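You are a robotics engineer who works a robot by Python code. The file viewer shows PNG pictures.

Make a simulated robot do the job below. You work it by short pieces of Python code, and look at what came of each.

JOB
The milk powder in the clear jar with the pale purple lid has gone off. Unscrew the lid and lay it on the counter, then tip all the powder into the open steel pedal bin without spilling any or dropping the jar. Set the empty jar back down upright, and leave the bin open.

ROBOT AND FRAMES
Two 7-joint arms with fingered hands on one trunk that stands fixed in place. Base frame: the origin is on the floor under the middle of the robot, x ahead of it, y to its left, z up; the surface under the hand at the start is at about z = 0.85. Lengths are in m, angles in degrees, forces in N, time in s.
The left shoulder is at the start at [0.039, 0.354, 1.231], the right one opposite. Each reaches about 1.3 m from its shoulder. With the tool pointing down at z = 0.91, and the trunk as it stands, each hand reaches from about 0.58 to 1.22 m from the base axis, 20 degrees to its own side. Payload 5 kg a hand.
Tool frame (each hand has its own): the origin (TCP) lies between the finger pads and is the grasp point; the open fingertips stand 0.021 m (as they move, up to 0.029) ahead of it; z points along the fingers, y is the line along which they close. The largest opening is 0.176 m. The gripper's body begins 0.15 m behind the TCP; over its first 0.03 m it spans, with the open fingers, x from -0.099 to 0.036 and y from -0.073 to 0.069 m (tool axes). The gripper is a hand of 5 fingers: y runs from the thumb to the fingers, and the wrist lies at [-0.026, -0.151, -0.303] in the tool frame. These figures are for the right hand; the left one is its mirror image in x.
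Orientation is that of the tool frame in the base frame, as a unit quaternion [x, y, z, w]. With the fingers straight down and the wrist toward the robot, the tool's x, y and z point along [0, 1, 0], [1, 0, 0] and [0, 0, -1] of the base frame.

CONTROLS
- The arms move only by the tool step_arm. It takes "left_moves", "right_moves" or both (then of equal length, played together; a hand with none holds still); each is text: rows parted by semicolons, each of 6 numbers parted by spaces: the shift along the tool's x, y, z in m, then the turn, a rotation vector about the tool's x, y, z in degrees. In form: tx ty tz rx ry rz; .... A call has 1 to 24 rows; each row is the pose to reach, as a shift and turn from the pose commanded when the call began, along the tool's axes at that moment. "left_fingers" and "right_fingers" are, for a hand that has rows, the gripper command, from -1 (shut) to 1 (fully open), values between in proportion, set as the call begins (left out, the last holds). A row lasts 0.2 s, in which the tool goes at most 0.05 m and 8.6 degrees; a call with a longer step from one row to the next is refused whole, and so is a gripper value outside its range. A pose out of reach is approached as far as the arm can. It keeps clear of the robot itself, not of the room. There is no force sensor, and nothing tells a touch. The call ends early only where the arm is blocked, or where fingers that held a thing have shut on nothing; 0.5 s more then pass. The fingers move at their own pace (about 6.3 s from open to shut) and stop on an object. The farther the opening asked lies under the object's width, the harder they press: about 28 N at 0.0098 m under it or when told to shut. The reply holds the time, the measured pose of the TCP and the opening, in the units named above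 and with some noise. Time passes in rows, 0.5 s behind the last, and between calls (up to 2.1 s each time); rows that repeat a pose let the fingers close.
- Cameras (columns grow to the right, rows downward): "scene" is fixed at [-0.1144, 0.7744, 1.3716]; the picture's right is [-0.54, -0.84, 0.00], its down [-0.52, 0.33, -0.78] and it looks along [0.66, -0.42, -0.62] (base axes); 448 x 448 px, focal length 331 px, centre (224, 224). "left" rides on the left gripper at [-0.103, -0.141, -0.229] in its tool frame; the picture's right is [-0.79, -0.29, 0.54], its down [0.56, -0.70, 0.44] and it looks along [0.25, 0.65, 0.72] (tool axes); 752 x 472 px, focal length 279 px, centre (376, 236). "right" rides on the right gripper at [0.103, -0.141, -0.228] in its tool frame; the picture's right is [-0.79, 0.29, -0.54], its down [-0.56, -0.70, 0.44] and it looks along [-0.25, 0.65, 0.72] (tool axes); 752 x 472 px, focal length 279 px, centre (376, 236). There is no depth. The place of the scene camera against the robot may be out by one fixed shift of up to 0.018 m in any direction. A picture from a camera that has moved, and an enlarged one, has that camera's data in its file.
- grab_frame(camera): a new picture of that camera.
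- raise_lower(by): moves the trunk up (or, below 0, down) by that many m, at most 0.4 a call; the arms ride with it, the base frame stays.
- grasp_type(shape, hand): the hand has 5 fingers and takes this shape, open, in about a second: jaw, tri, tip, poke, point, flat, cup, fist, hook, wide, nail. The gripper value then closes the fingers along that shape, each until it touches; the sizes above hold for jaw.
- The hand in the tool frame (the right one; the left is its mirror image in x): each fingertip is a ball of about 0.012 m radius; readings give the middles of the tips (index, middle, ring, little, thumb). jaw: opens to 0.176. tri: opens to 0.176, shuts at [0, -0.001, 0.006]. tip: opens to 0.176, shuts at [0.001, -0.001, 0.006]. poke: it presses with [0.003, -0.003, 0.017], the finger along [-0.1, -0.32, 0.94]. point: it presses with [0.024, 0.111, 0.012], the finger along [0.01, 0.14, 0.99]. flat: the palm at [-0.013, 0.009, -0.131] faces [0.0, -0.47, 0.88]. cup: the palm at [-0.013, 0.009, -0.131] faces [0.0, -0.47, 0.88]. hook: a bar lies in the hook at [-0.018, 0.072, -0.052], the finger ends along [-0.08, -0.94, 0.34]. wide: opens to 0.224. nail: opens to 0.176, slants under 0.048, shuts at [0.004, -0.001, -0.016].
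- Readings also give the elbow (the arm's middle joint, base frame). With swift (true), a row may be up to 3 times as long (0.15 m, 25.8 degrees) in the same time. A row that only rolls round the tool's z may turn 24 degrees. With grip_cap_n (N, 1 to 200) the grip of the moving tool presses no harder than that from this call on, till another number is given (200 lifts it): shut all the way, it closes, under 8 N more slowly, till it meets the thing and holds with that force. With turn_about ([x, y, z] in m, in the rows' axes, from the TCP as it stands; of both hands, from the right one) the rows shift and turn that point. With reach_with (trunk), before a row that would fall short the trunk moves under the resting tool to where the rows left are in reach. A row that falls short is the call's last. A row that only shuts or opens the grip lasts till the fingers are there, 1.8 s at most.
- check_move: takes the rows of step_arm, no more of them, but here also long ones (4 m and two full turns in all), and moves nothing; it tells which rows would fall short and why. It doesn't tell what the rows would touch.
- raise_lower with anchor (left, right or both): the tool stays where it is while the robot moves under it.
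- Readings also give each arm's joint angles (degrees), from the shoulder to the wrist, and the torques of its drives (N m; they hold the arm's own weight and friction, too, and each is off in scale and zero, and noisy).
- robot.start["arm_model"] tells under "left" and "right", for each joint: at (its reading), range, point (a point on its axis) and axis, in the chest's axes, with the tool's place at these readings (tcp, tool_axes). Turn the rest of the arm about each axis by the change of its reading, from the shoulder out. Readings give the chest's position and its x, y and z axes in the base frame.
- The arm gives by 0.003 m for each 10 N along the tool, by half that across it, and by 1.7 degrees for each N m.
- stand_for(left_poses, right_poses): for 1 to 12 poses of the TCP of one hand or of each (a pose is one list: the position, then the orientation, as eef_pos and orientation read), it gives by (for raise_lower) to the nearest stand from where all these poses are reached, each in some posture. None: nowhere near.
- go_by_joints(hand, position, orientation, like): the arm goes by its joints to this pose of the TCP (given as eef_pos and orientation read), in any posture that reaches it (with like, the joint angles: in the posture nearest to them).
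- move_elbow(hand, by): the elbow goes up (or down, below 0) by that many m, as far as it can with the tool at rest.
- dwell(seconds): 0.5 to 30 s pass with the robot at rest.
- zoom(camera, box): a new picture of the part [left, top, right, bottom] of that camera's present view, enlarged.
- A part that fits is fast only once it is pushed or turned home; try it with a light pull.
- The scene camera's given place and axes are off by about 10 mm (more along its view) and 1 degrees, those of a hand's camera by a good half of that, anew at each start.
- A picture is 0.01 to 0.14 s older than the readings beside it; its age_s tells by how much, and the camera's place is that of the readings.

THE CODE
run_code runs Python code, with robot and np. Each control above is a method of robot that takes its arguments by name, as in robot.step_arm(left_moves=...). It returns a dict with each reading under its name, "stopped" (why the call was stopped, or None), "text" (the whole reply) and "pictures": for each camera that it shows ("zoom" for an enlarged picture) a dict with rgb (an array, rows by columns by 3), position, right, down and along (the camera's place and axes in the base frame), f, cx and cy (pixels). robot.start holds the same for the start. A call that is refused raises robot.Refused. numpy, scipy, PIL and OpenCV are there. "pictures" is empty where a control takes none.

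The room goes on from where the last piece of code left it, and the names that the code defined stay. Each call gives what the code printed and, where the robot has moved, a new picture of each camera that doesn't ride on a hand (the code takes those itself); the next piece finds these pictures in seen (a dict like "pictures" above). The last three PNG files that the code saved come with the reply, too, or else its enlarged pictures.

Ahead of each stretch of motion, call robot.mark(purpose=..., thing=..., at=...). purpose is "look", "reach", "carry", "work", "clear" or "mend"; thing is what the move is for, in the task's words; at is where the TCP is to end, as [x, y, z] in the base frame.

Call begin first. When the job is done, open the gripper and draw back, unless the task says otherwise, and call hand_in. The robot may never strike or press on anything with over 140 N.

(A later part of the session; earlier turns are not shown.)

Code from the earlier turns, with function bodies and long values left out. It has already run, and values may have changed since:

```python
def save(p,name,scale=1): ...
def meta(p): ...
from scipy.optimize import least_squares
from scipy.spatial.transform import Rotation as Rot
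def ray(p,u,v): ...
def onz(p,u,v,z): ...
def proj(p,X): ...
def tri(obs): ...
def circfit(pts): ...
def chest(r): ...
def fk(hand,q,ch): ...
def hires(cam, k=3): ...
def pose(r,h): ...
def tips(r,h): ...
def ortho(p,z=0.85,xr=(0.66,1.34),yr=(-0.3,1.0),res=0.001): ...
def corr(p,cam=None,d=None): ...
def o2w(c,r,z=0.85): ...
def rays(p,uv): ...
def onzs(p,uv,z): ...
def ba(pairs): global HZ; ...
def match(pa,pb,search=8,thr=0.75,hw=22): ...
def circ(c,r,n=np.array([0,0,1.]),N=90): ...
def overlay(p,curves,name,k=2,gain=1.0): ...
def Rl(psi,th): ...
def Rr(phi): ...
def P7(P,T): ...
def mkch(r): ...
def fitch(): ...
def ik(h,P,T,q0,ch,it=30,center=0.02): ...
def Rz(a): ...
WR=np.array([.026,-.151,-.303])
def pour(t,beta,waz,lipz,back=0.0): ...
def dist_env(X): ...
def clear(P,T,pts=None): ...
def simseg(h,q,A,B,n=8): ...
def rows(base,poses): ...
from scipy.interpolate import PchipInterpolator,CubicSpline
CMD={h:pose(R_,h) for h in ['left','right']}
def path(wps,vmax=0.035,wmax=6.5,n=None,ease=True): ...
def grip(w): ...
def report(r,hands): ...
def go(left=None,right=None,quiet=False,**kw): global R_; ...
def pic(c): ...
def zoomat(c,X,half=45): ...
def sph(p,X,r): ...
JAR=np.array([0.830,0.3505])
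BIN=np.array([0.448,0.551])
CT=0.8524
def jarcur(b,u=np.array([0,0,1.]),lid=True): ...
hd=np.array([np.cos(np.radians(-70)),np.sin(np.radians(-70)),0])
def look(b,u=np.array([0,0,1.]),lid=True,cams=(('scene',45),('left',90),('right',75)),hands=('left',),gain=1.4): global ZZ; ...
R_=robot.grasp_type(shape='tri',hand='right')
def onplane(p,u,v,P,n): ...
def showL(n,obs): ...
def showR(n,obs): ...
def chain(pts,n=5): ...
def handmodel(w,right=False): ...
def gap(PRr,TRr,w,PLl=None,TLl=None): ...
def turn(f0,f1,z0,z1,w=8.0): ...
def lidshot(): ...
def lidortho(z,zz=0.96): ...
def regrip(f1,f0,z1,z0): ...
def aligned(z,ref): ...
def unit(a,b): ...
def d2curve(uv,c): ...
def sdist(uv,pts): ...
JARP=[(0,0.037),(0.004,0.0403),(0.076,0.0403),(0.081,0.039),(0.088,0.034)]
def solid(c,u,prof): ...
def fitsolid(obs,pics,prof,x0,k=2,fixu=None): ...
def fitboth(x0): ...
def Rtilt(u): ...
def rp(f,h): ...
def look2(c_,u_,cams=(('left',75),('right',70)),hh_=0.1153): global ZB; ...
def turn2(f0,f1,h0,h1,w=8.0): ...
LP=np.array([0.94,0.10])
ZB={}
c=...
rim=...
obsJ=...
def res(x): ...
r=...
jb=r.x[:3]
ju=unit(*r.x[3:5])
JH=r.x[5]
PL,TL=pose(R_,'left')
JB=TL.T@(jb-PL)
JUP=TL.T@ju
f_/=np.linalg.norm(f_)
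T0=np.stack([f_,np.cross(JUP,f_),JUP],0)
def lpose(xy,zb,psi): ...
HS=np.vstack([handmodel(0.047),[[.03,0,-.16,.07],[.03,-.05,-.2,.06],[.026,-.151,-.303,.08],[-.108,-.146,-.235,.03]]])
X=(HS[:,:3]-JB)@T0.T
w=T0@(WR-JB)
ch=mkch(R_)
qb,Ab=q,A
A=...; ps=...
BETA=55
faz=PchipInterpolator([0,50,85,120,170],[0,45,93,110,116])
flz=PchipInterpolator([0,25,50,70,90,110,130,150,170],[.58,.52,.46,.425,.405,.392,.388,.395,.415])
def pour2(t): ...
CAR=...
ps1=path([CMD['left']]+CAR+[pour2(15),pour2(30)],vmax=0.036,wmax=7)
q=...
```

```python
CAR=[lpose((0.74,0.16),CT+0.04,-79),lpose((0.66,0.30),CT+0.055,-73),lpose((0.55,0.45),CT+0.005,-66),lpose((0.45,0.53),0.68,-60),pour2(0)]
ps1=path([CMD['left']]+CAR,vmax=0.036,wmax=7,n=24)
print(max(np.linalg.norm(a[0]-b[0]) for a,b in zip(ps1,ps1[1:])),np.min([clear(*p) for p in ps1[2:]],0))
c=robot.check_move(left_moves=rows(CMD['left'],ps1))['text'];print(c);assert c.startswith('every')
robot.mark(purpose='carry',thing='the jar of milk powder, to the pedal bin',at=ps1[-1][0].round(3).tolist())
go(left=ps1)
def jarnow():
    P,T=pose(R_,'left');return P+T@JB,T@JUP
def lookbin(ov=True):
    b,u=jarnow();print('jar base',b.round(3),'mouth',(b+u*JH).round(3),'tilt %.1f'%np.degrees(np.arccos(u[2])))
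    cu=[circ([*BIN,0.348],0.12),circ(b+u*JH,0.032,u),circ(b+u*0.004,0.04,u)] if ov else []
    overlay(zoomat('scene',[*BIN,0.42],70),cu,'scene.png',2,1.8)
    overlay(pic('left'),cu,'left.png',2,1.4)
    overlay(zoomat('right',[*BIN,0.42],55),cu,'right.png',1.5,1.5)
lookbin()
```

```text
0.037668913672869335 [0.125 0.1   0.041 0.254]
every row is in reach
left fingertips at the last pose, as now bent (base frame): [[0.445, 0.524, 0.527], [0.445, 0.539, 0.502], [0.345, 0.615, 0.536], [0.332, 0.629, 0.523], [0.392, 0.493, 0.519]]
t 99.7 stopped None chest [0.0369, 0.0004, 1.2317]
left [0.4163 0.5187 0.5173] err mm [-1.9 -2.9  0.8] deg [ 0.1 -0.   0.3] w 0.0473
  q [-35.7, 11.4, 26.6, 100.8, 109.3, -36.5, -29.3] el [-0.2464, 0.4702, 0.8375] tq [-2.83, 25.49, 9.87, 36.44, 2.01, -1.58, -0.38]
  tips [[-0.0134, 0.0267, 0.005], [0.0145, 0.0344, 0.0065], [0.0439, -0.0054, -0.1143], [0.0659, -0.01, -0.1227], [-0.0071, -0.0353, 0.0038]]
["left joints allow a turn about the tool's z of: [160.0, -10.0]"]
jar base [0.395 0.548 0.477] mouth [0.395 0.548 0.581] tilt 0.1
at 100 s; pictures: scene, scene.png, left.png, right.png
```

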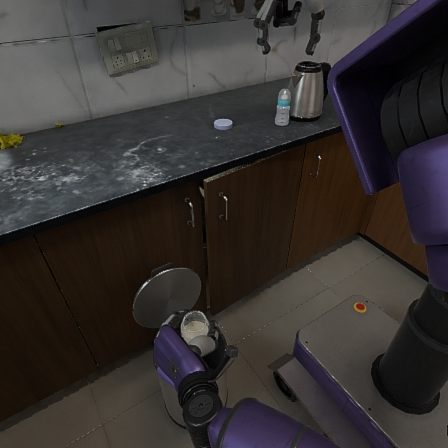

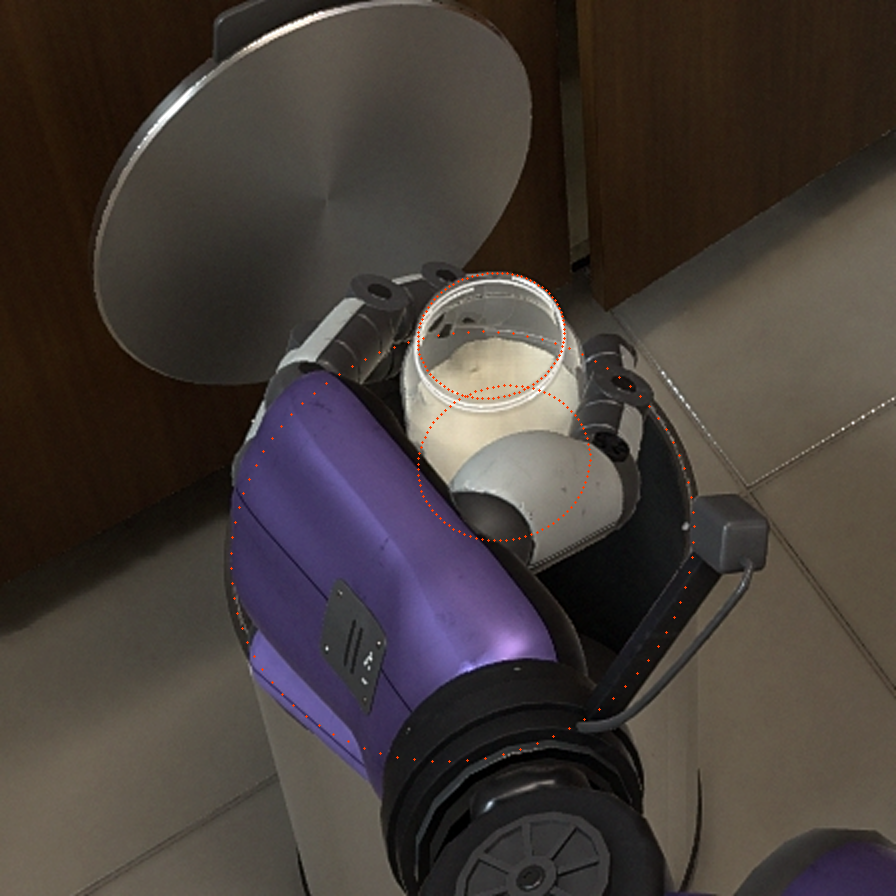

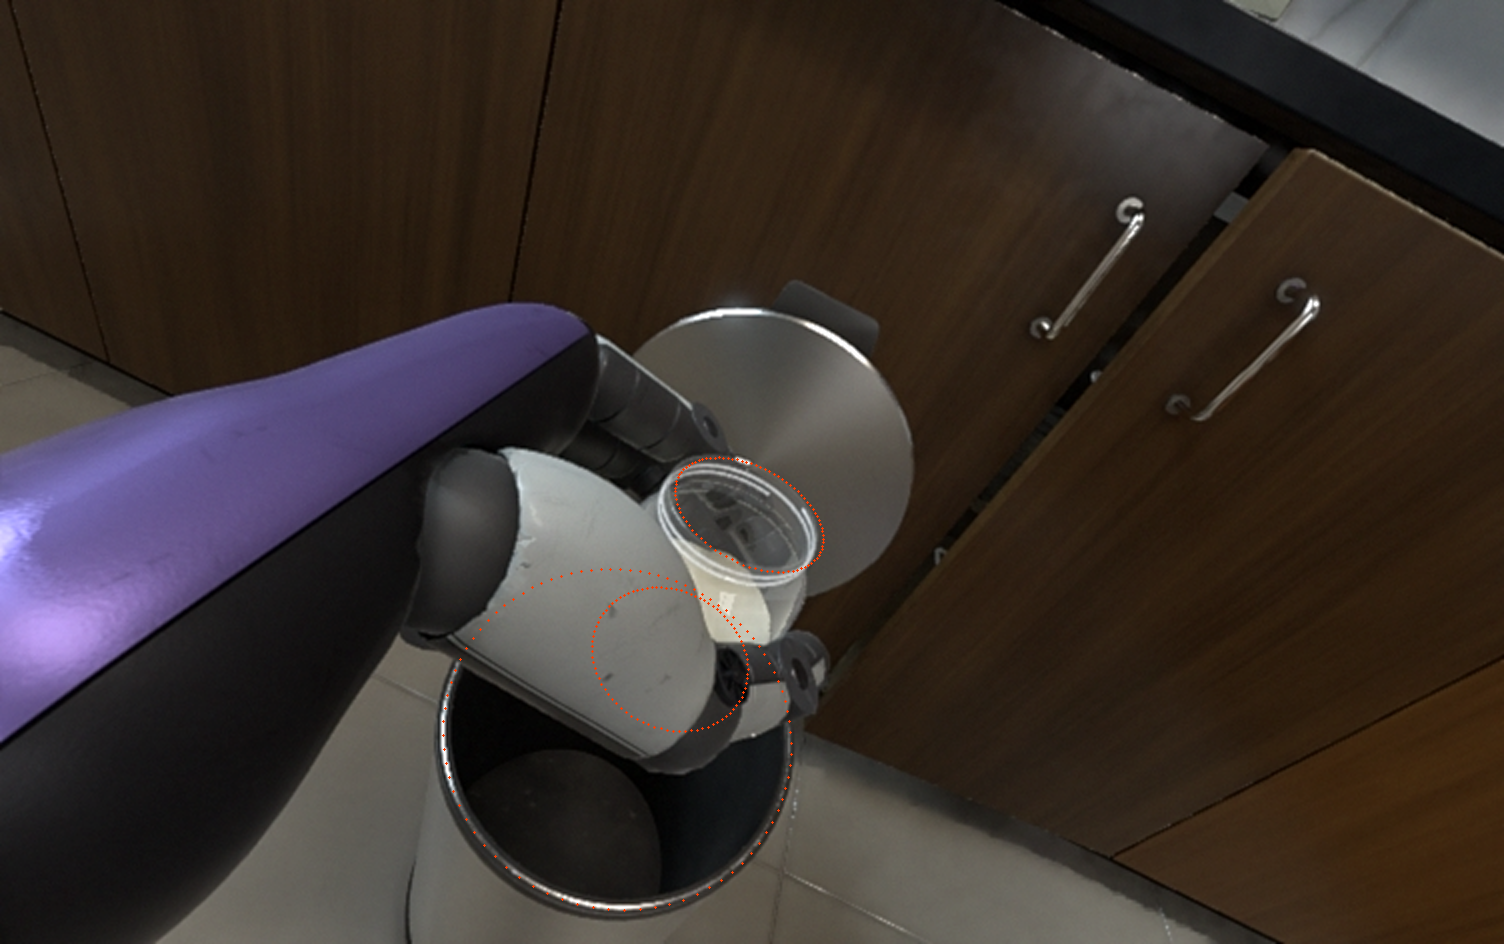

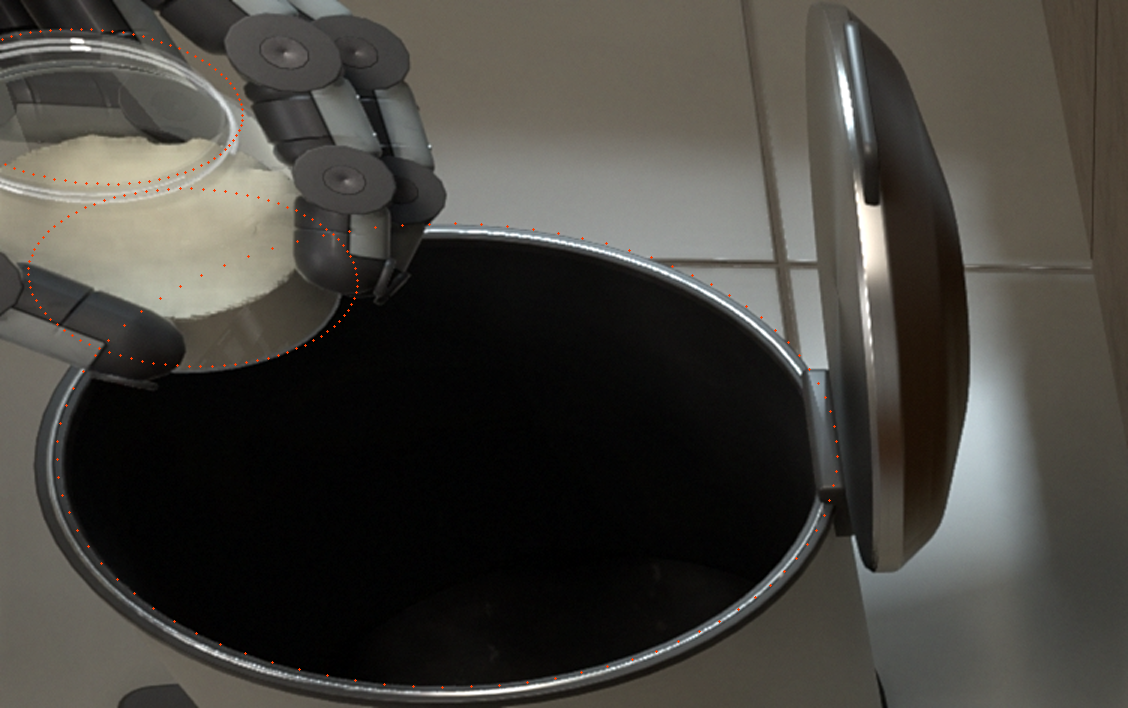

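```python
ps=path([CMD['left']]+[pour2(t) for t in range(5,96,5)],vmax=0.02,wmax=6,n=24)
print(max(np.degrees(Rot.from_matrix(a[1].T@b[1]).magnitude()) for a,b in zip(ps,ps[1:])),np.min([clear(*p) for p in ps],0))
c=robot.check_move(left_moves=rows(CMD['left'],ps[1::2]+[pour2(t) for t in range(100,171,10)]))['text'];print(c);assert c.startswith('every')
robot.mark(purpose='work',thing='the milk powder, into the pedal bin',at=pour2(160)[0].round(3).tolist())
go(left=ps)
lookbin()
```

```text
6.321899180470976 [0.017 0.045 0.156 0.151]
every row is in reach
left fingertips at the last pose, as now bent (base frame): [[0.49, 0.517, 0.464], [0.478, 0.506, 0.489], [0.363, 0.566, 0.472], [0.346, 0.569, 0.488], [0.494, 0.576, 0.482]]
t 105.9 stopped None chest [0.0372, 0.0004, 1.2316]
left [0.4901 0.4713 0.417 ] err mm [-0.7 -3.3  0.6] deg [0.3 0.2 0.2] w 0.0473
  q [-19.5, 12.3, 17.7, 104.1, 46.9, -72.7, 145.7] el [-0.125, 0.4703, 0.772] tq [7.25, 23.47, 5.1, 35.24, 1.43, 0.16, 0.1]
  tips [[-0.0134, 0.0267, 0.005], [0.0145, 0.0344, 0.0065], [0.0439, -0.0054, -0.1143], [0.0659, -0.01, -0.1227], [-0.0071, -0.0353, 0.0038]]
["left joints allow a turn about the tool's z of: [360.0, -70.0]"]
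jar base [0.468 0.429 0.441] mouth [0.45  0.53  0.433] tilt 94.6
at 106 s; pictures: scene, scene.png, left.png, right.png
```

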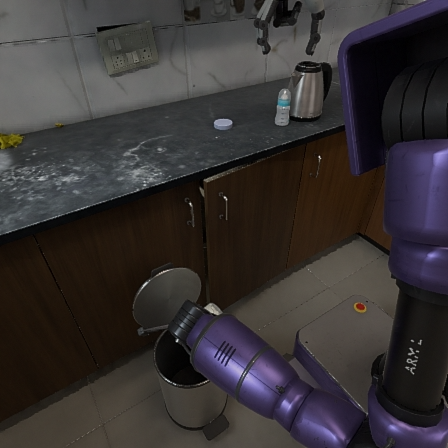

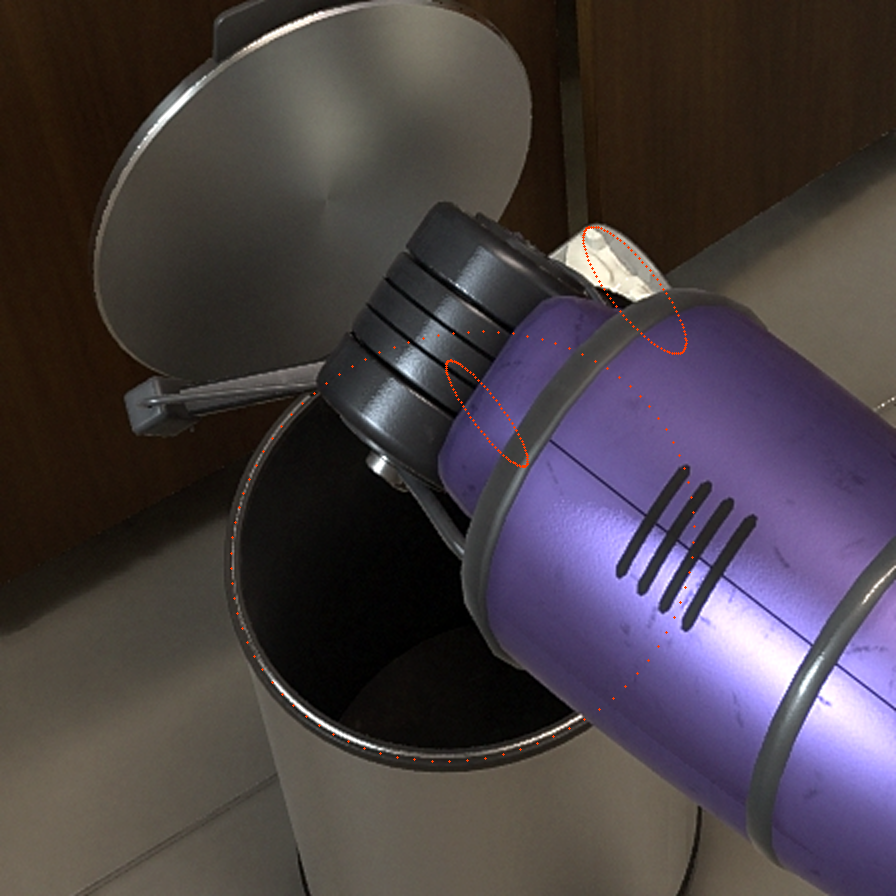

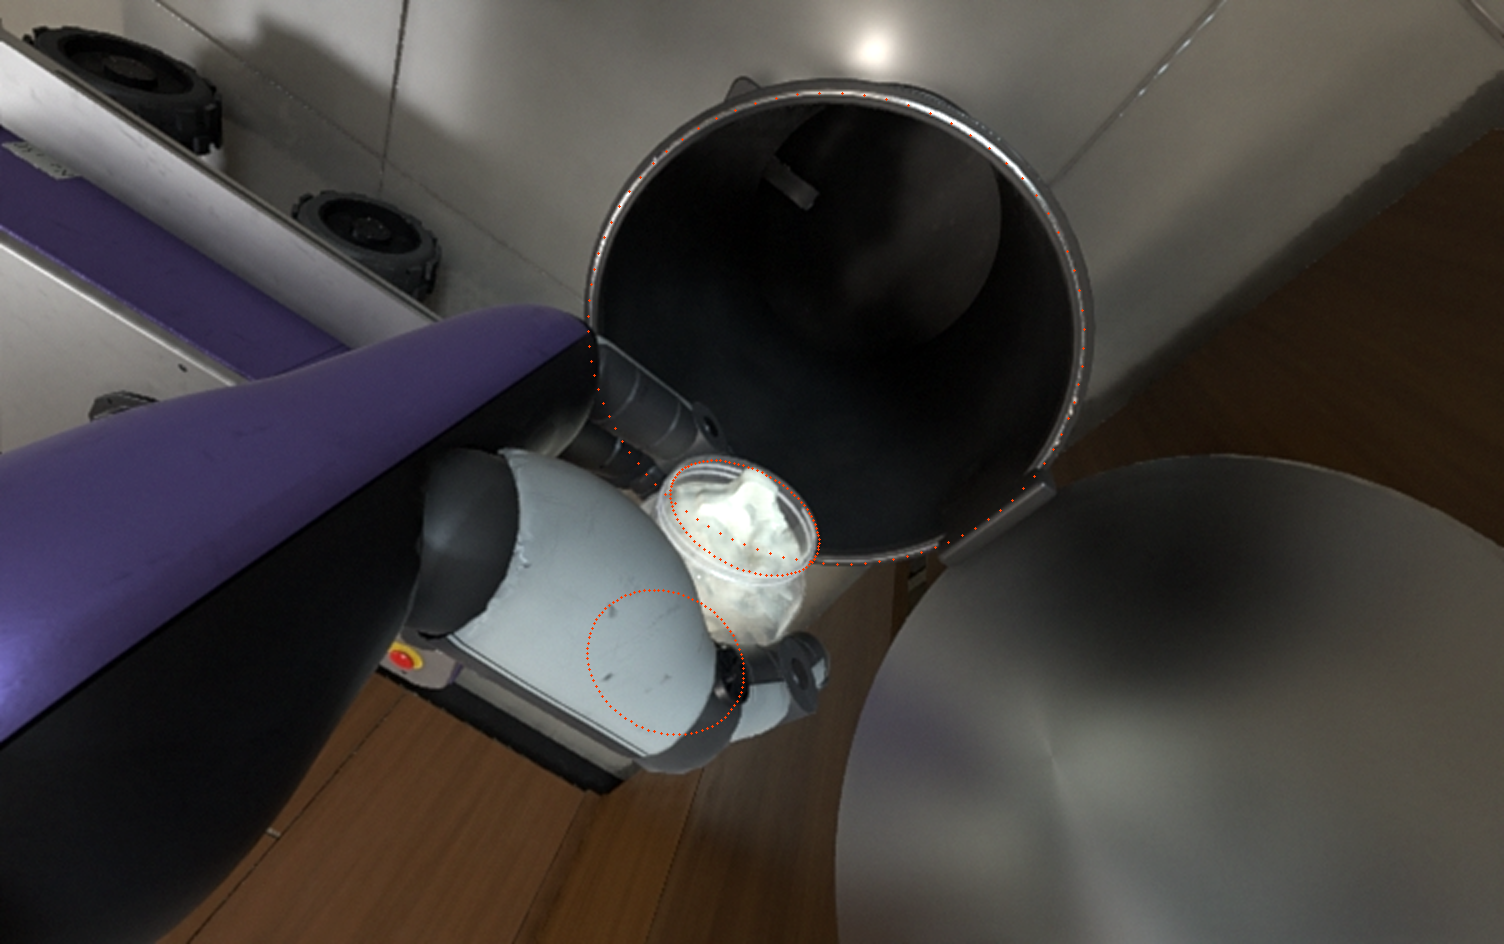

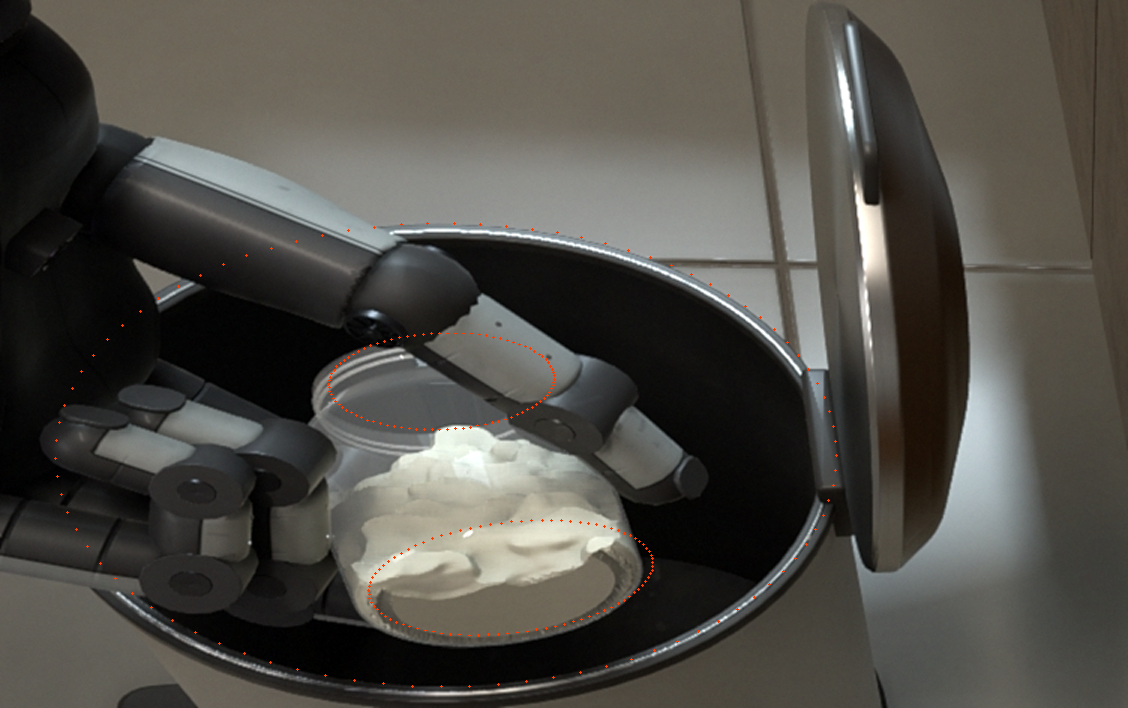

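```python
ps=[pour2(t) for t in np.linspace(95,160,25)[1:]]
c=robot.check_move(left_moves=rows(CMD['left'],ps))['text'];print(c);assert c.startswith('every')
go(left=ps)
b,u=jarnow();print(np.degrees(np.arccos(u[2])))
overlay(zoomat('scene',[*BIN,0.35],80),[],'scene.png',2,1.8)
overlay(zoomat('left',b+u*0.07,100),[],'left.png',1.5,1.5)
overlay(zoomat('right',[*BIN,0.42],60),[],'right.png',1.5,1.5)
```

```text
every row is in reach
left fingertips at the last pose, as now bent (base frame): [[0.493, 0.509, 0.446], [0.483, 0.494, 0.47], [0.368, 0.556, 0.472], [0.352, 0.557, 0.489], [0.499, 0.565, 0.473]]
t 111.3 stopped None chest [0.0371, 0.0004, 1.2316]
left [0.4866 0.5326 0.4662] err mm [-2.  -1.9  0.2] deg [ 0.1 -0.2  0.3] w 0.0473
  q [-6.0, 13.0, 34.3, 52.9, 109.6, -96.7, 115.5] el [-0.0176, 0.4882, 0.7554] tq [6.98, 34.79, 6.46, 23.68, 3.38, -4.94, 0.26]
  tips [[-0.0134, 0.0267, 0.005], [0.0145, 0.0344, 0.0065], [0.0439, -0.0054, -0.1143], [0.0659, -0.01, -0.1227], [-0.0071, -0.0353, 0.0038]]
["left joints allow a turn about the tool's z of: [80.0, -20.0]"]
160.0341165893073
at 112 s; pictures: scene, scene.png, left.png, right.png
```

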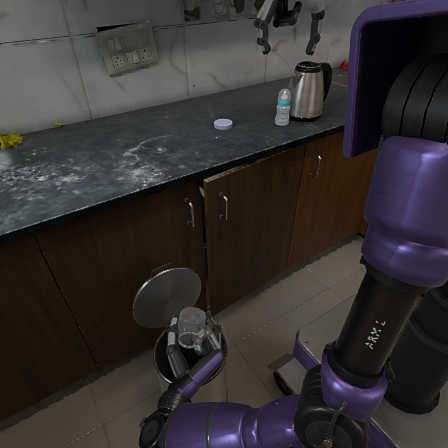

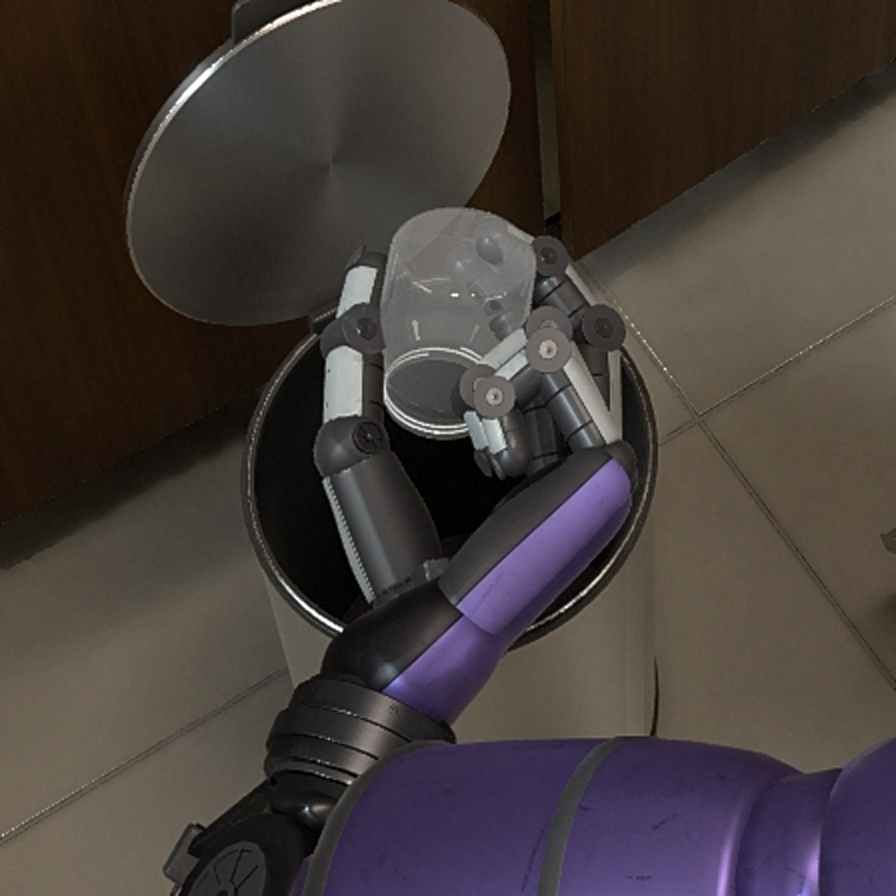

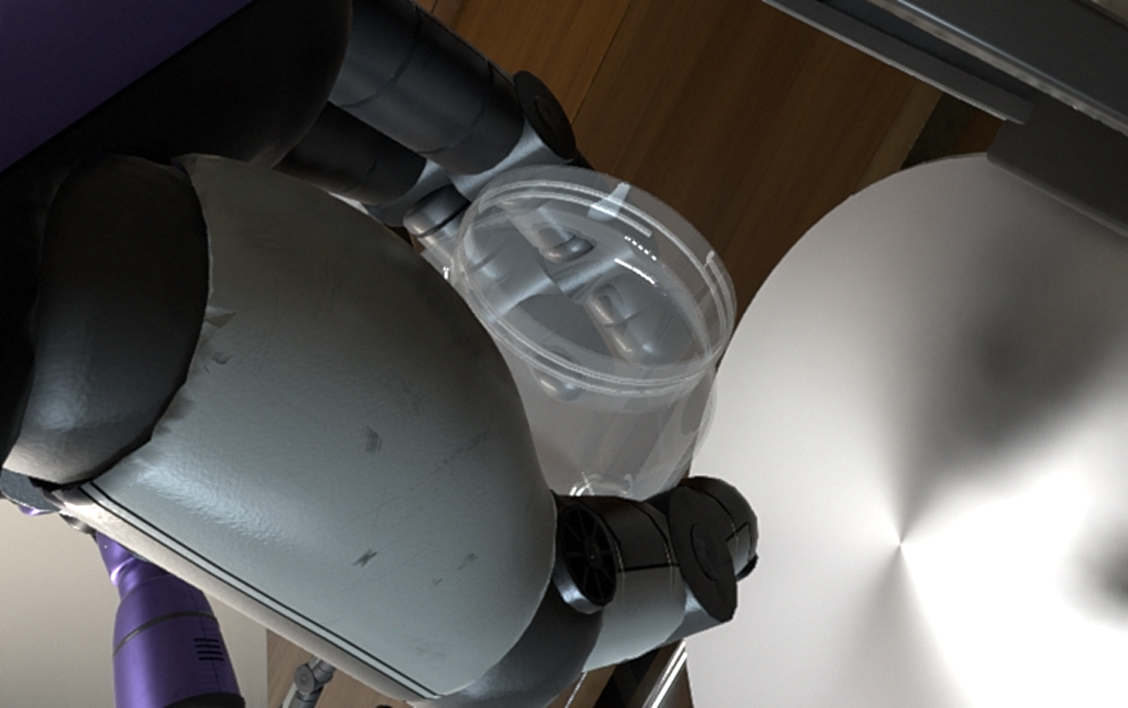

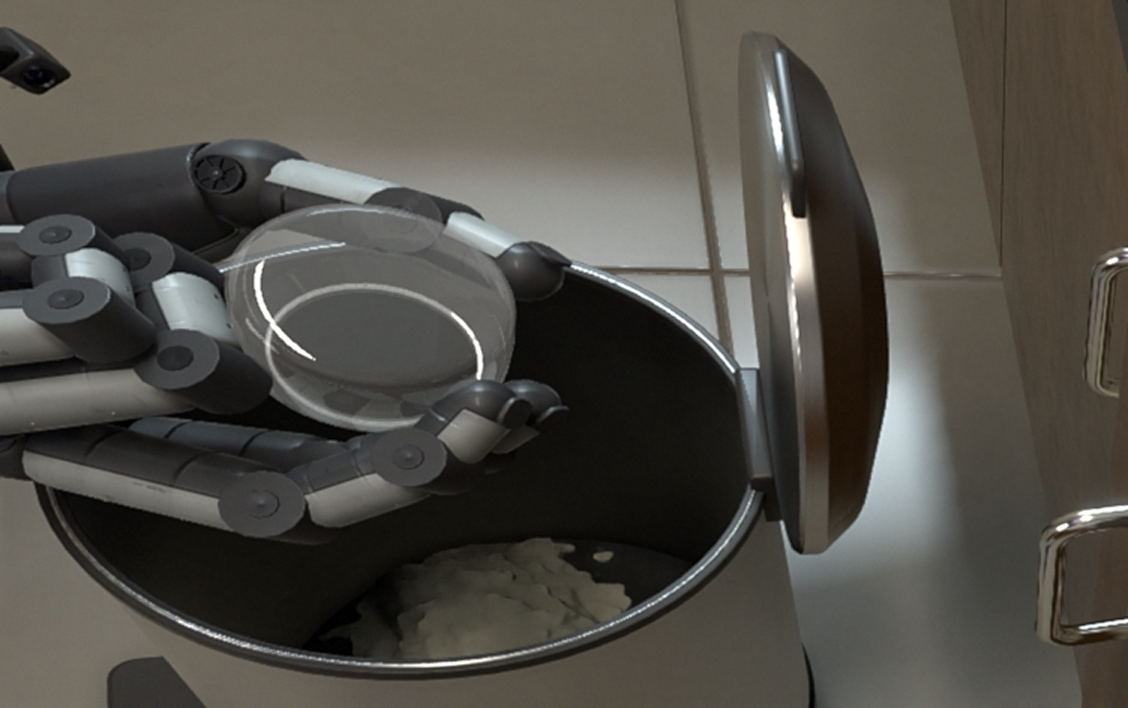

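```python
def up(p,dz): return (p[0]+np.array([0,0,dz]),p[1])
def lset(xy,zb,psi,tl=1.5):
    T=Rz(psi)@Rot.from_euler('y',tl,degrees=True).as_matrix()@T0;return np.array([*xy,zb])-T@JB,T
W=[CMD['left'],up(pour2(145),0.008),up(pour2(130),0.02),up(pour2(100),0.05),up(pour2(75),0.10),up(pour2(50),0.16),up(pour2(25),0.22),lpose((0.47,0.52),0.78,-58),lpose((0.61,0.45),CT+0.045,-65),lpose((0.78,0.37),CT+0.045,-70),lset(JAR,CT+0.018,-70)]
ps=path(W,vmax=0.04,wmax=7.8);print(len(ps))
print(max(np.degrees(Rot.from_matrix(a[1].T@b[1]).magnitude()) for a,b in zip(ps,ps[1:])))
q=np.array(R_['left_joint angles']);cl_=[]
for i,p in enumerate(ps):
    q,e,pts=ik('left',*p,q,ch);cl_.append(clear(*p,pts))
    if i%2==0: print(i,(p[0]+p[1]@JB).round(2),'tilt %.0f'%np.degrees(np.arccos((p[1]@JUP)[2])),q.round(),round(e,3),cl_[-1])
c=robot.check_move(left_moves=rows(CMD['left'],ps[1::2]))['text'];print(c);assert c.startswith('every') and np.min(cl_)>0.012
robot.mark(purpose='carry',thing='the empty jar',at=lset(JAR,CT,-70)[0].round(3).tolist())
go(left=ps)
b,u=jarnow();ZB={}
for c,hf in [('scene',30),('left',90),('right',40)]:
    ZB[c]=zoomat(c,b+u*0.05,hf);overlay(ZB[c],[circ(b+u*JH,0.032,u),circ(b+u*0.004,0.04,u)],c+'.png',2,1.6)
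```

```text
41
7.6450363978006335
0 [0.46 0.52 0.51] tilt 157 [ -7.  13.  33.  56. 109. -94. 117.] 0.0 [0.026 0.063 0.17  0.187]
2 [0.47 0.5  0.5 ] tilt 145 [-13.  14.  29.  71. 103. -83. 122.] 0.0 [0.036 0.056 0.163 0.176]
4 [0.48 0.48 0.5 ] tilt 130 [-19.  15.  25.  86.  92. -72. 132.] 0.0 [0.053 0.049 0.155 0.169]
6 [0.48 0.45 0.5 ] tilt 115 [-22.  18.  20.  98.  76. -67. 143.] 0.0 [0.054 0.047 0.153 0.169]
8 [0.47 0.44 0.5 ] tilt 101 [-22.  18.  17. 107.  57. -70. 152.] 0.0 [0.062 0.048 0.153 0.176]
10 [0.46 0.43 0.5 ] tilt 88 [-22.  17.  15. 115.  42. -79. 152.] 0.0 [0.081 0.058 0.162 0.194]
12 [0.43 0.42 0.52] tilt 77 [-22.  16.  13. 122.  31. -85. 145.] 0.0 [0.109 0.078 0.18  0.208]
14 [0.41 0.43 0.54] tilt 67 [-24.  18.  12. 127.  25. -86. 136.] 0.0 [0.137 0.103 0.202 0.226]
16 [0.38 0.45 0.55] tilt 59 [-28.  20.  12. 131.  23. -83. 125.] 0.0 [0.163 0.131 0.221 0.247]
18 [0.36 0.46 0.57] tilt 51 [-34.  23.  14. 135.  22. -77. 114.] 0.0 [0.193 0.14  0.237 0.274]
20 [0.36 0.49 0.61] tilt 41 [-40.  25.  18. 139.  22. -67. 102.] 0.0 [0.232 0.144 0.238 0.313]
22 [0.36 0.51 0.64] tilt 30 [-48.  25.  24. 140.  28. -52.  89.] 0.0 [0.278 0.156 0.235 0.357]
24 [0.37 0.52 0.68] tilt 18 [-54.  27.  29. 140.  38. -36.  74.] 0.0 [0.328 0.177 0.224 0.398]
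26 [0.42 0.52 0.73] tilt 7 [-57.  36.  31. 137.  53. -21.  61.] 0.0 [0.387 0.186 0.183 0.448]
28 [0.48 0.52 0.79] tilt 1 [-59.  49.  33. 134.  68. -10.  51.] 0.0 [0.443 0.21  0.123 0.503]
30 [0.53 0.5  0.85] tilt 2 [-46.  49.  34. 136.  69. -22.  53.] 0.0 [0.498 0.254 0.085 0.558]
32 [0.59 0.46 0.89] tilt 1 [-30.  52.  28. 136.  62. -34.  65.] 0.0 [0.54  0.289 0.069 0.605]
34 [0.66 0.43 0.9 ] tilt 1 [-12.  57.  12. 131.  58. -36.  72.] 0.0 [0.552 0.294 0.045 0.626]
36 [0.73 0.39 0.9 ] tilt 1 [  7.  56.  -5. 123.  57. -38.  71.] 0.0 [0.563 0.308 0.041 0.652]
38 [0.8  0.36 0.89] tilt 1 [ 21.  50. -15. 115.  55. -41.  68.] 0.0 [0.521 0.335 0.037 0.648]
40 [0.83 0.35 0.87] tilt 1 [ 25.  47. -19. 111.  54. -42.  66.] 0.0 [0.498 0.328 0.017 0.625]
every row is in reach
left fingertips at the last pose, as now bent (base frame): [[0.862, 0.316, 0.927], [0.866, 0.332, 0.902], [0.789, 0.43, 0.939], [0.78, 0.447, 0.926], [0.802, 0.301, 0.919]]
t 123.7 stopped None chest [0.0374, 0.0002, 1.2315]
left [0.8442 0.315  0.91  ] err mm [ 1.  -0.6  0.5] deg [0.  0.1 0.2] w 0.0473
  q [22.4, 40.2, -11.3, 110.6, 53.3, -47.9, 60.4] el [0.1908, 0.6718, 0.8765] tq [37.02, 33.71, 18.32, 28.65, -0.61, 5.69, -0.69]
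  tips [[-0.0134, 0.0267, 0.005], [0.0145, 0.0344, 0.0065], [0.0439, -0.0054, -0.1143], [0.0659, -0.01, -0.1227], [-0.0071, -0.0353, 0.0038]]
["left joints allow a turn about the tool's z of: [20.0, -140.0]"]
at 124 s; pictures: scene, scene.png, left.png, right.png
```

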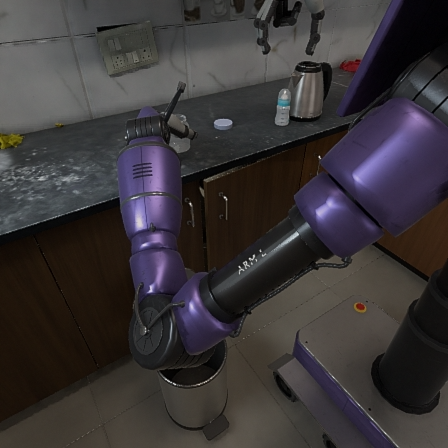

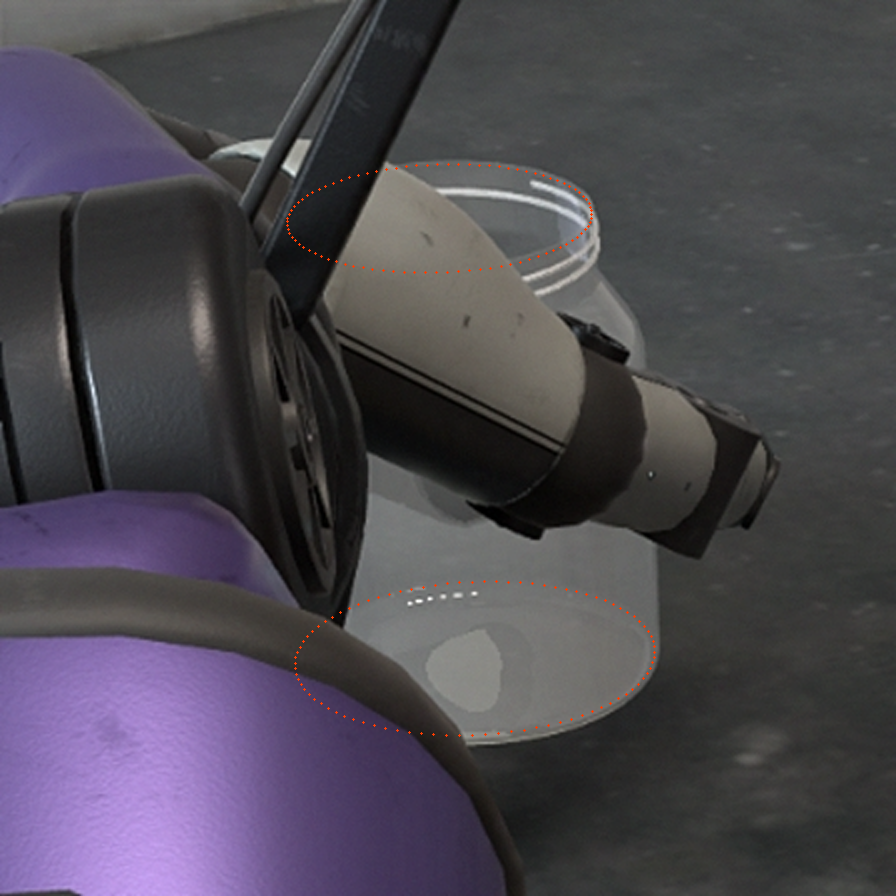

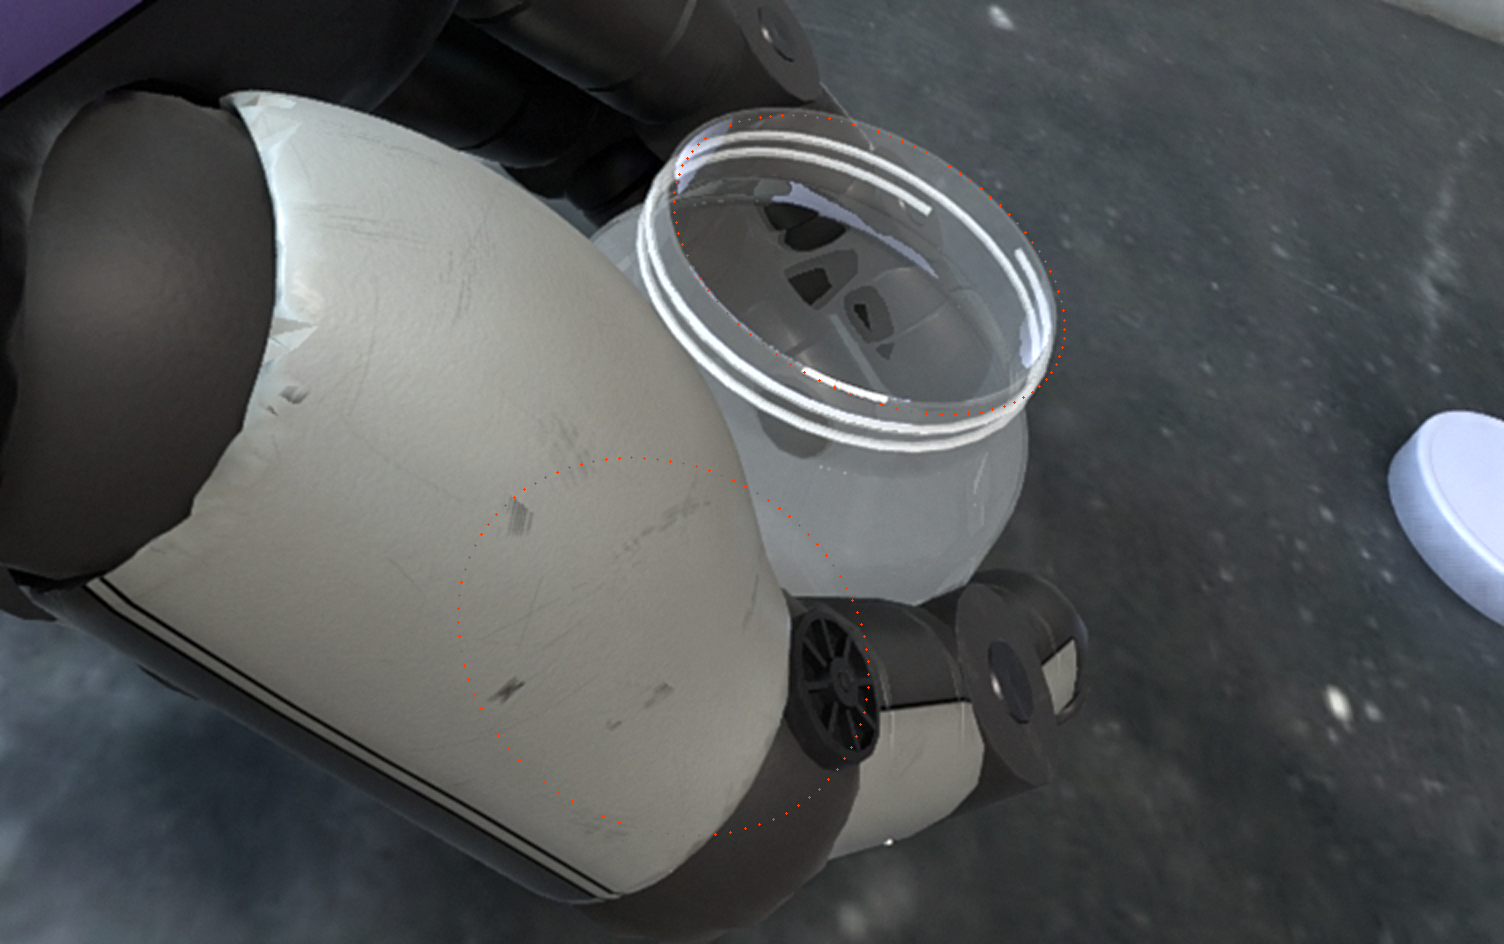

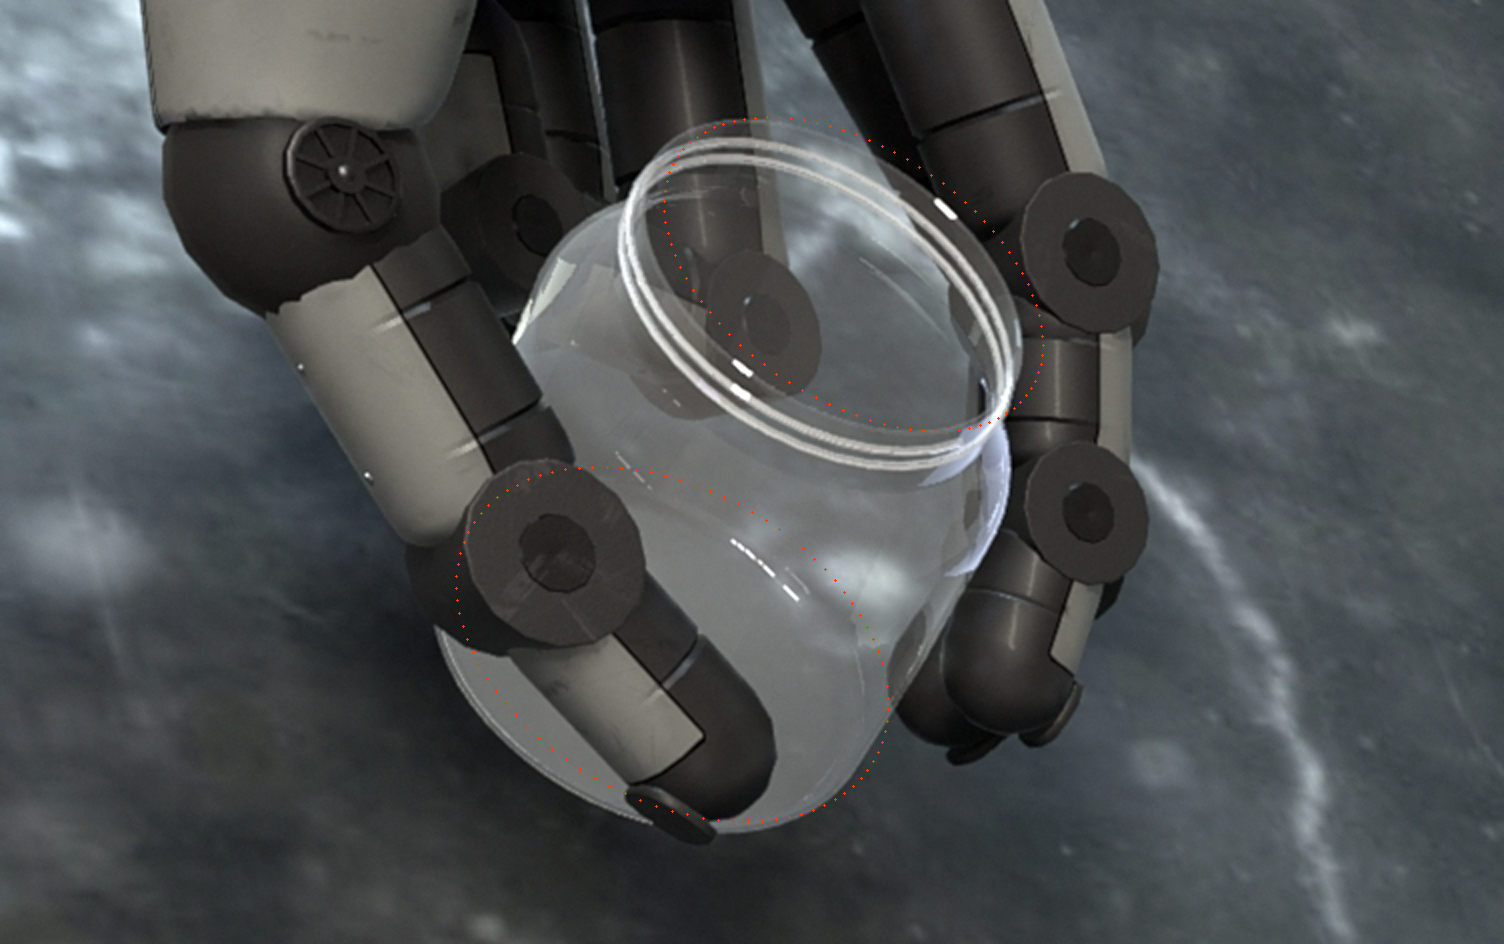

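```python
go(left=[lset(JAR,CT+d,-70) for d in (0.012,0.006,0.002,-0.001)])
robot.mark(purpose='clear',thing='the empty jar',at=[0.72,0.56,1.03])
P_,T_=CMD['left']
go(left=[(P_-hd*d+np.array([0,0,min(d*0.3,0.004)]),T_) for d in (0.0005,0.0015,0.003,0.006,0.009,0.012,0.016,0.020,0.024,0.028)],left_fingers=grip(0.13))
ZB={}
for c,hf in [('scene',30),('left',90),('right',40)]:
    ZB[c]=zoomat(c,[*JAR,0.9],hf);overlay(ZB[c],jarcur([*JAR,CT],lid=False),c+'.png',1.5,1.6)
```

```text
t 124.9 stopped None chest [0.0371, 0.0003, 1.2316]
left [0.8433 0.3156 0.8932] err mm [ 0.1 -0.   2.7] deg [ 0.1 -0.2  0.4] w 0.0473
  q [21.1, 39.8, -11.5, 109.9, 52.7, -46.2, 59.5] el [0.1846, 0.667, 0.8699] tq [35.95, 32.61, 16.48, 28.96, -1.07, 4.63, -0.7]
  tips [[-0.0134, 0.0267, 0.005], [0.0145, 0.0344, 0.0065], [0.0439, -0.0054, -0.1143], [0.0659, -0.01, -0.1227], [-0.0071, -0.0353, 0.0038]]
["left joints allow a turn about the tool's z of: [20.0, -140.0]"]
t 129.0 stopped None chest [0.0374, 0.0003, 1.2315]
left [0.8342 0.3405 0.8945] err mm [ 0.6 -1.5 -0. ] deg [0.1 0.  0.6] w 0.1313
  q [19.2, 42.3, -9.6, 110.3, 56.1, -45.4, 58.0] el [0.1698, 0.6857, 0.878] tq [36.13, 38.33, 20.2, 27.92, -0.74, 5.65, -0.86]
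  tips [[-0.0159, 0.0776, 0.007], [0.015, 0.0769, 0.0071], [0.0431, -0.0124, -0.0973], [0.0621, -0.0142, -0.1079], [0.0003, -0.0788, 0.0049]]
["left joints allow a turn about the tool's z of: [20.0, -140.0]"]
at 129 s; pictures: scene, scene.png, left.png, right.png
```

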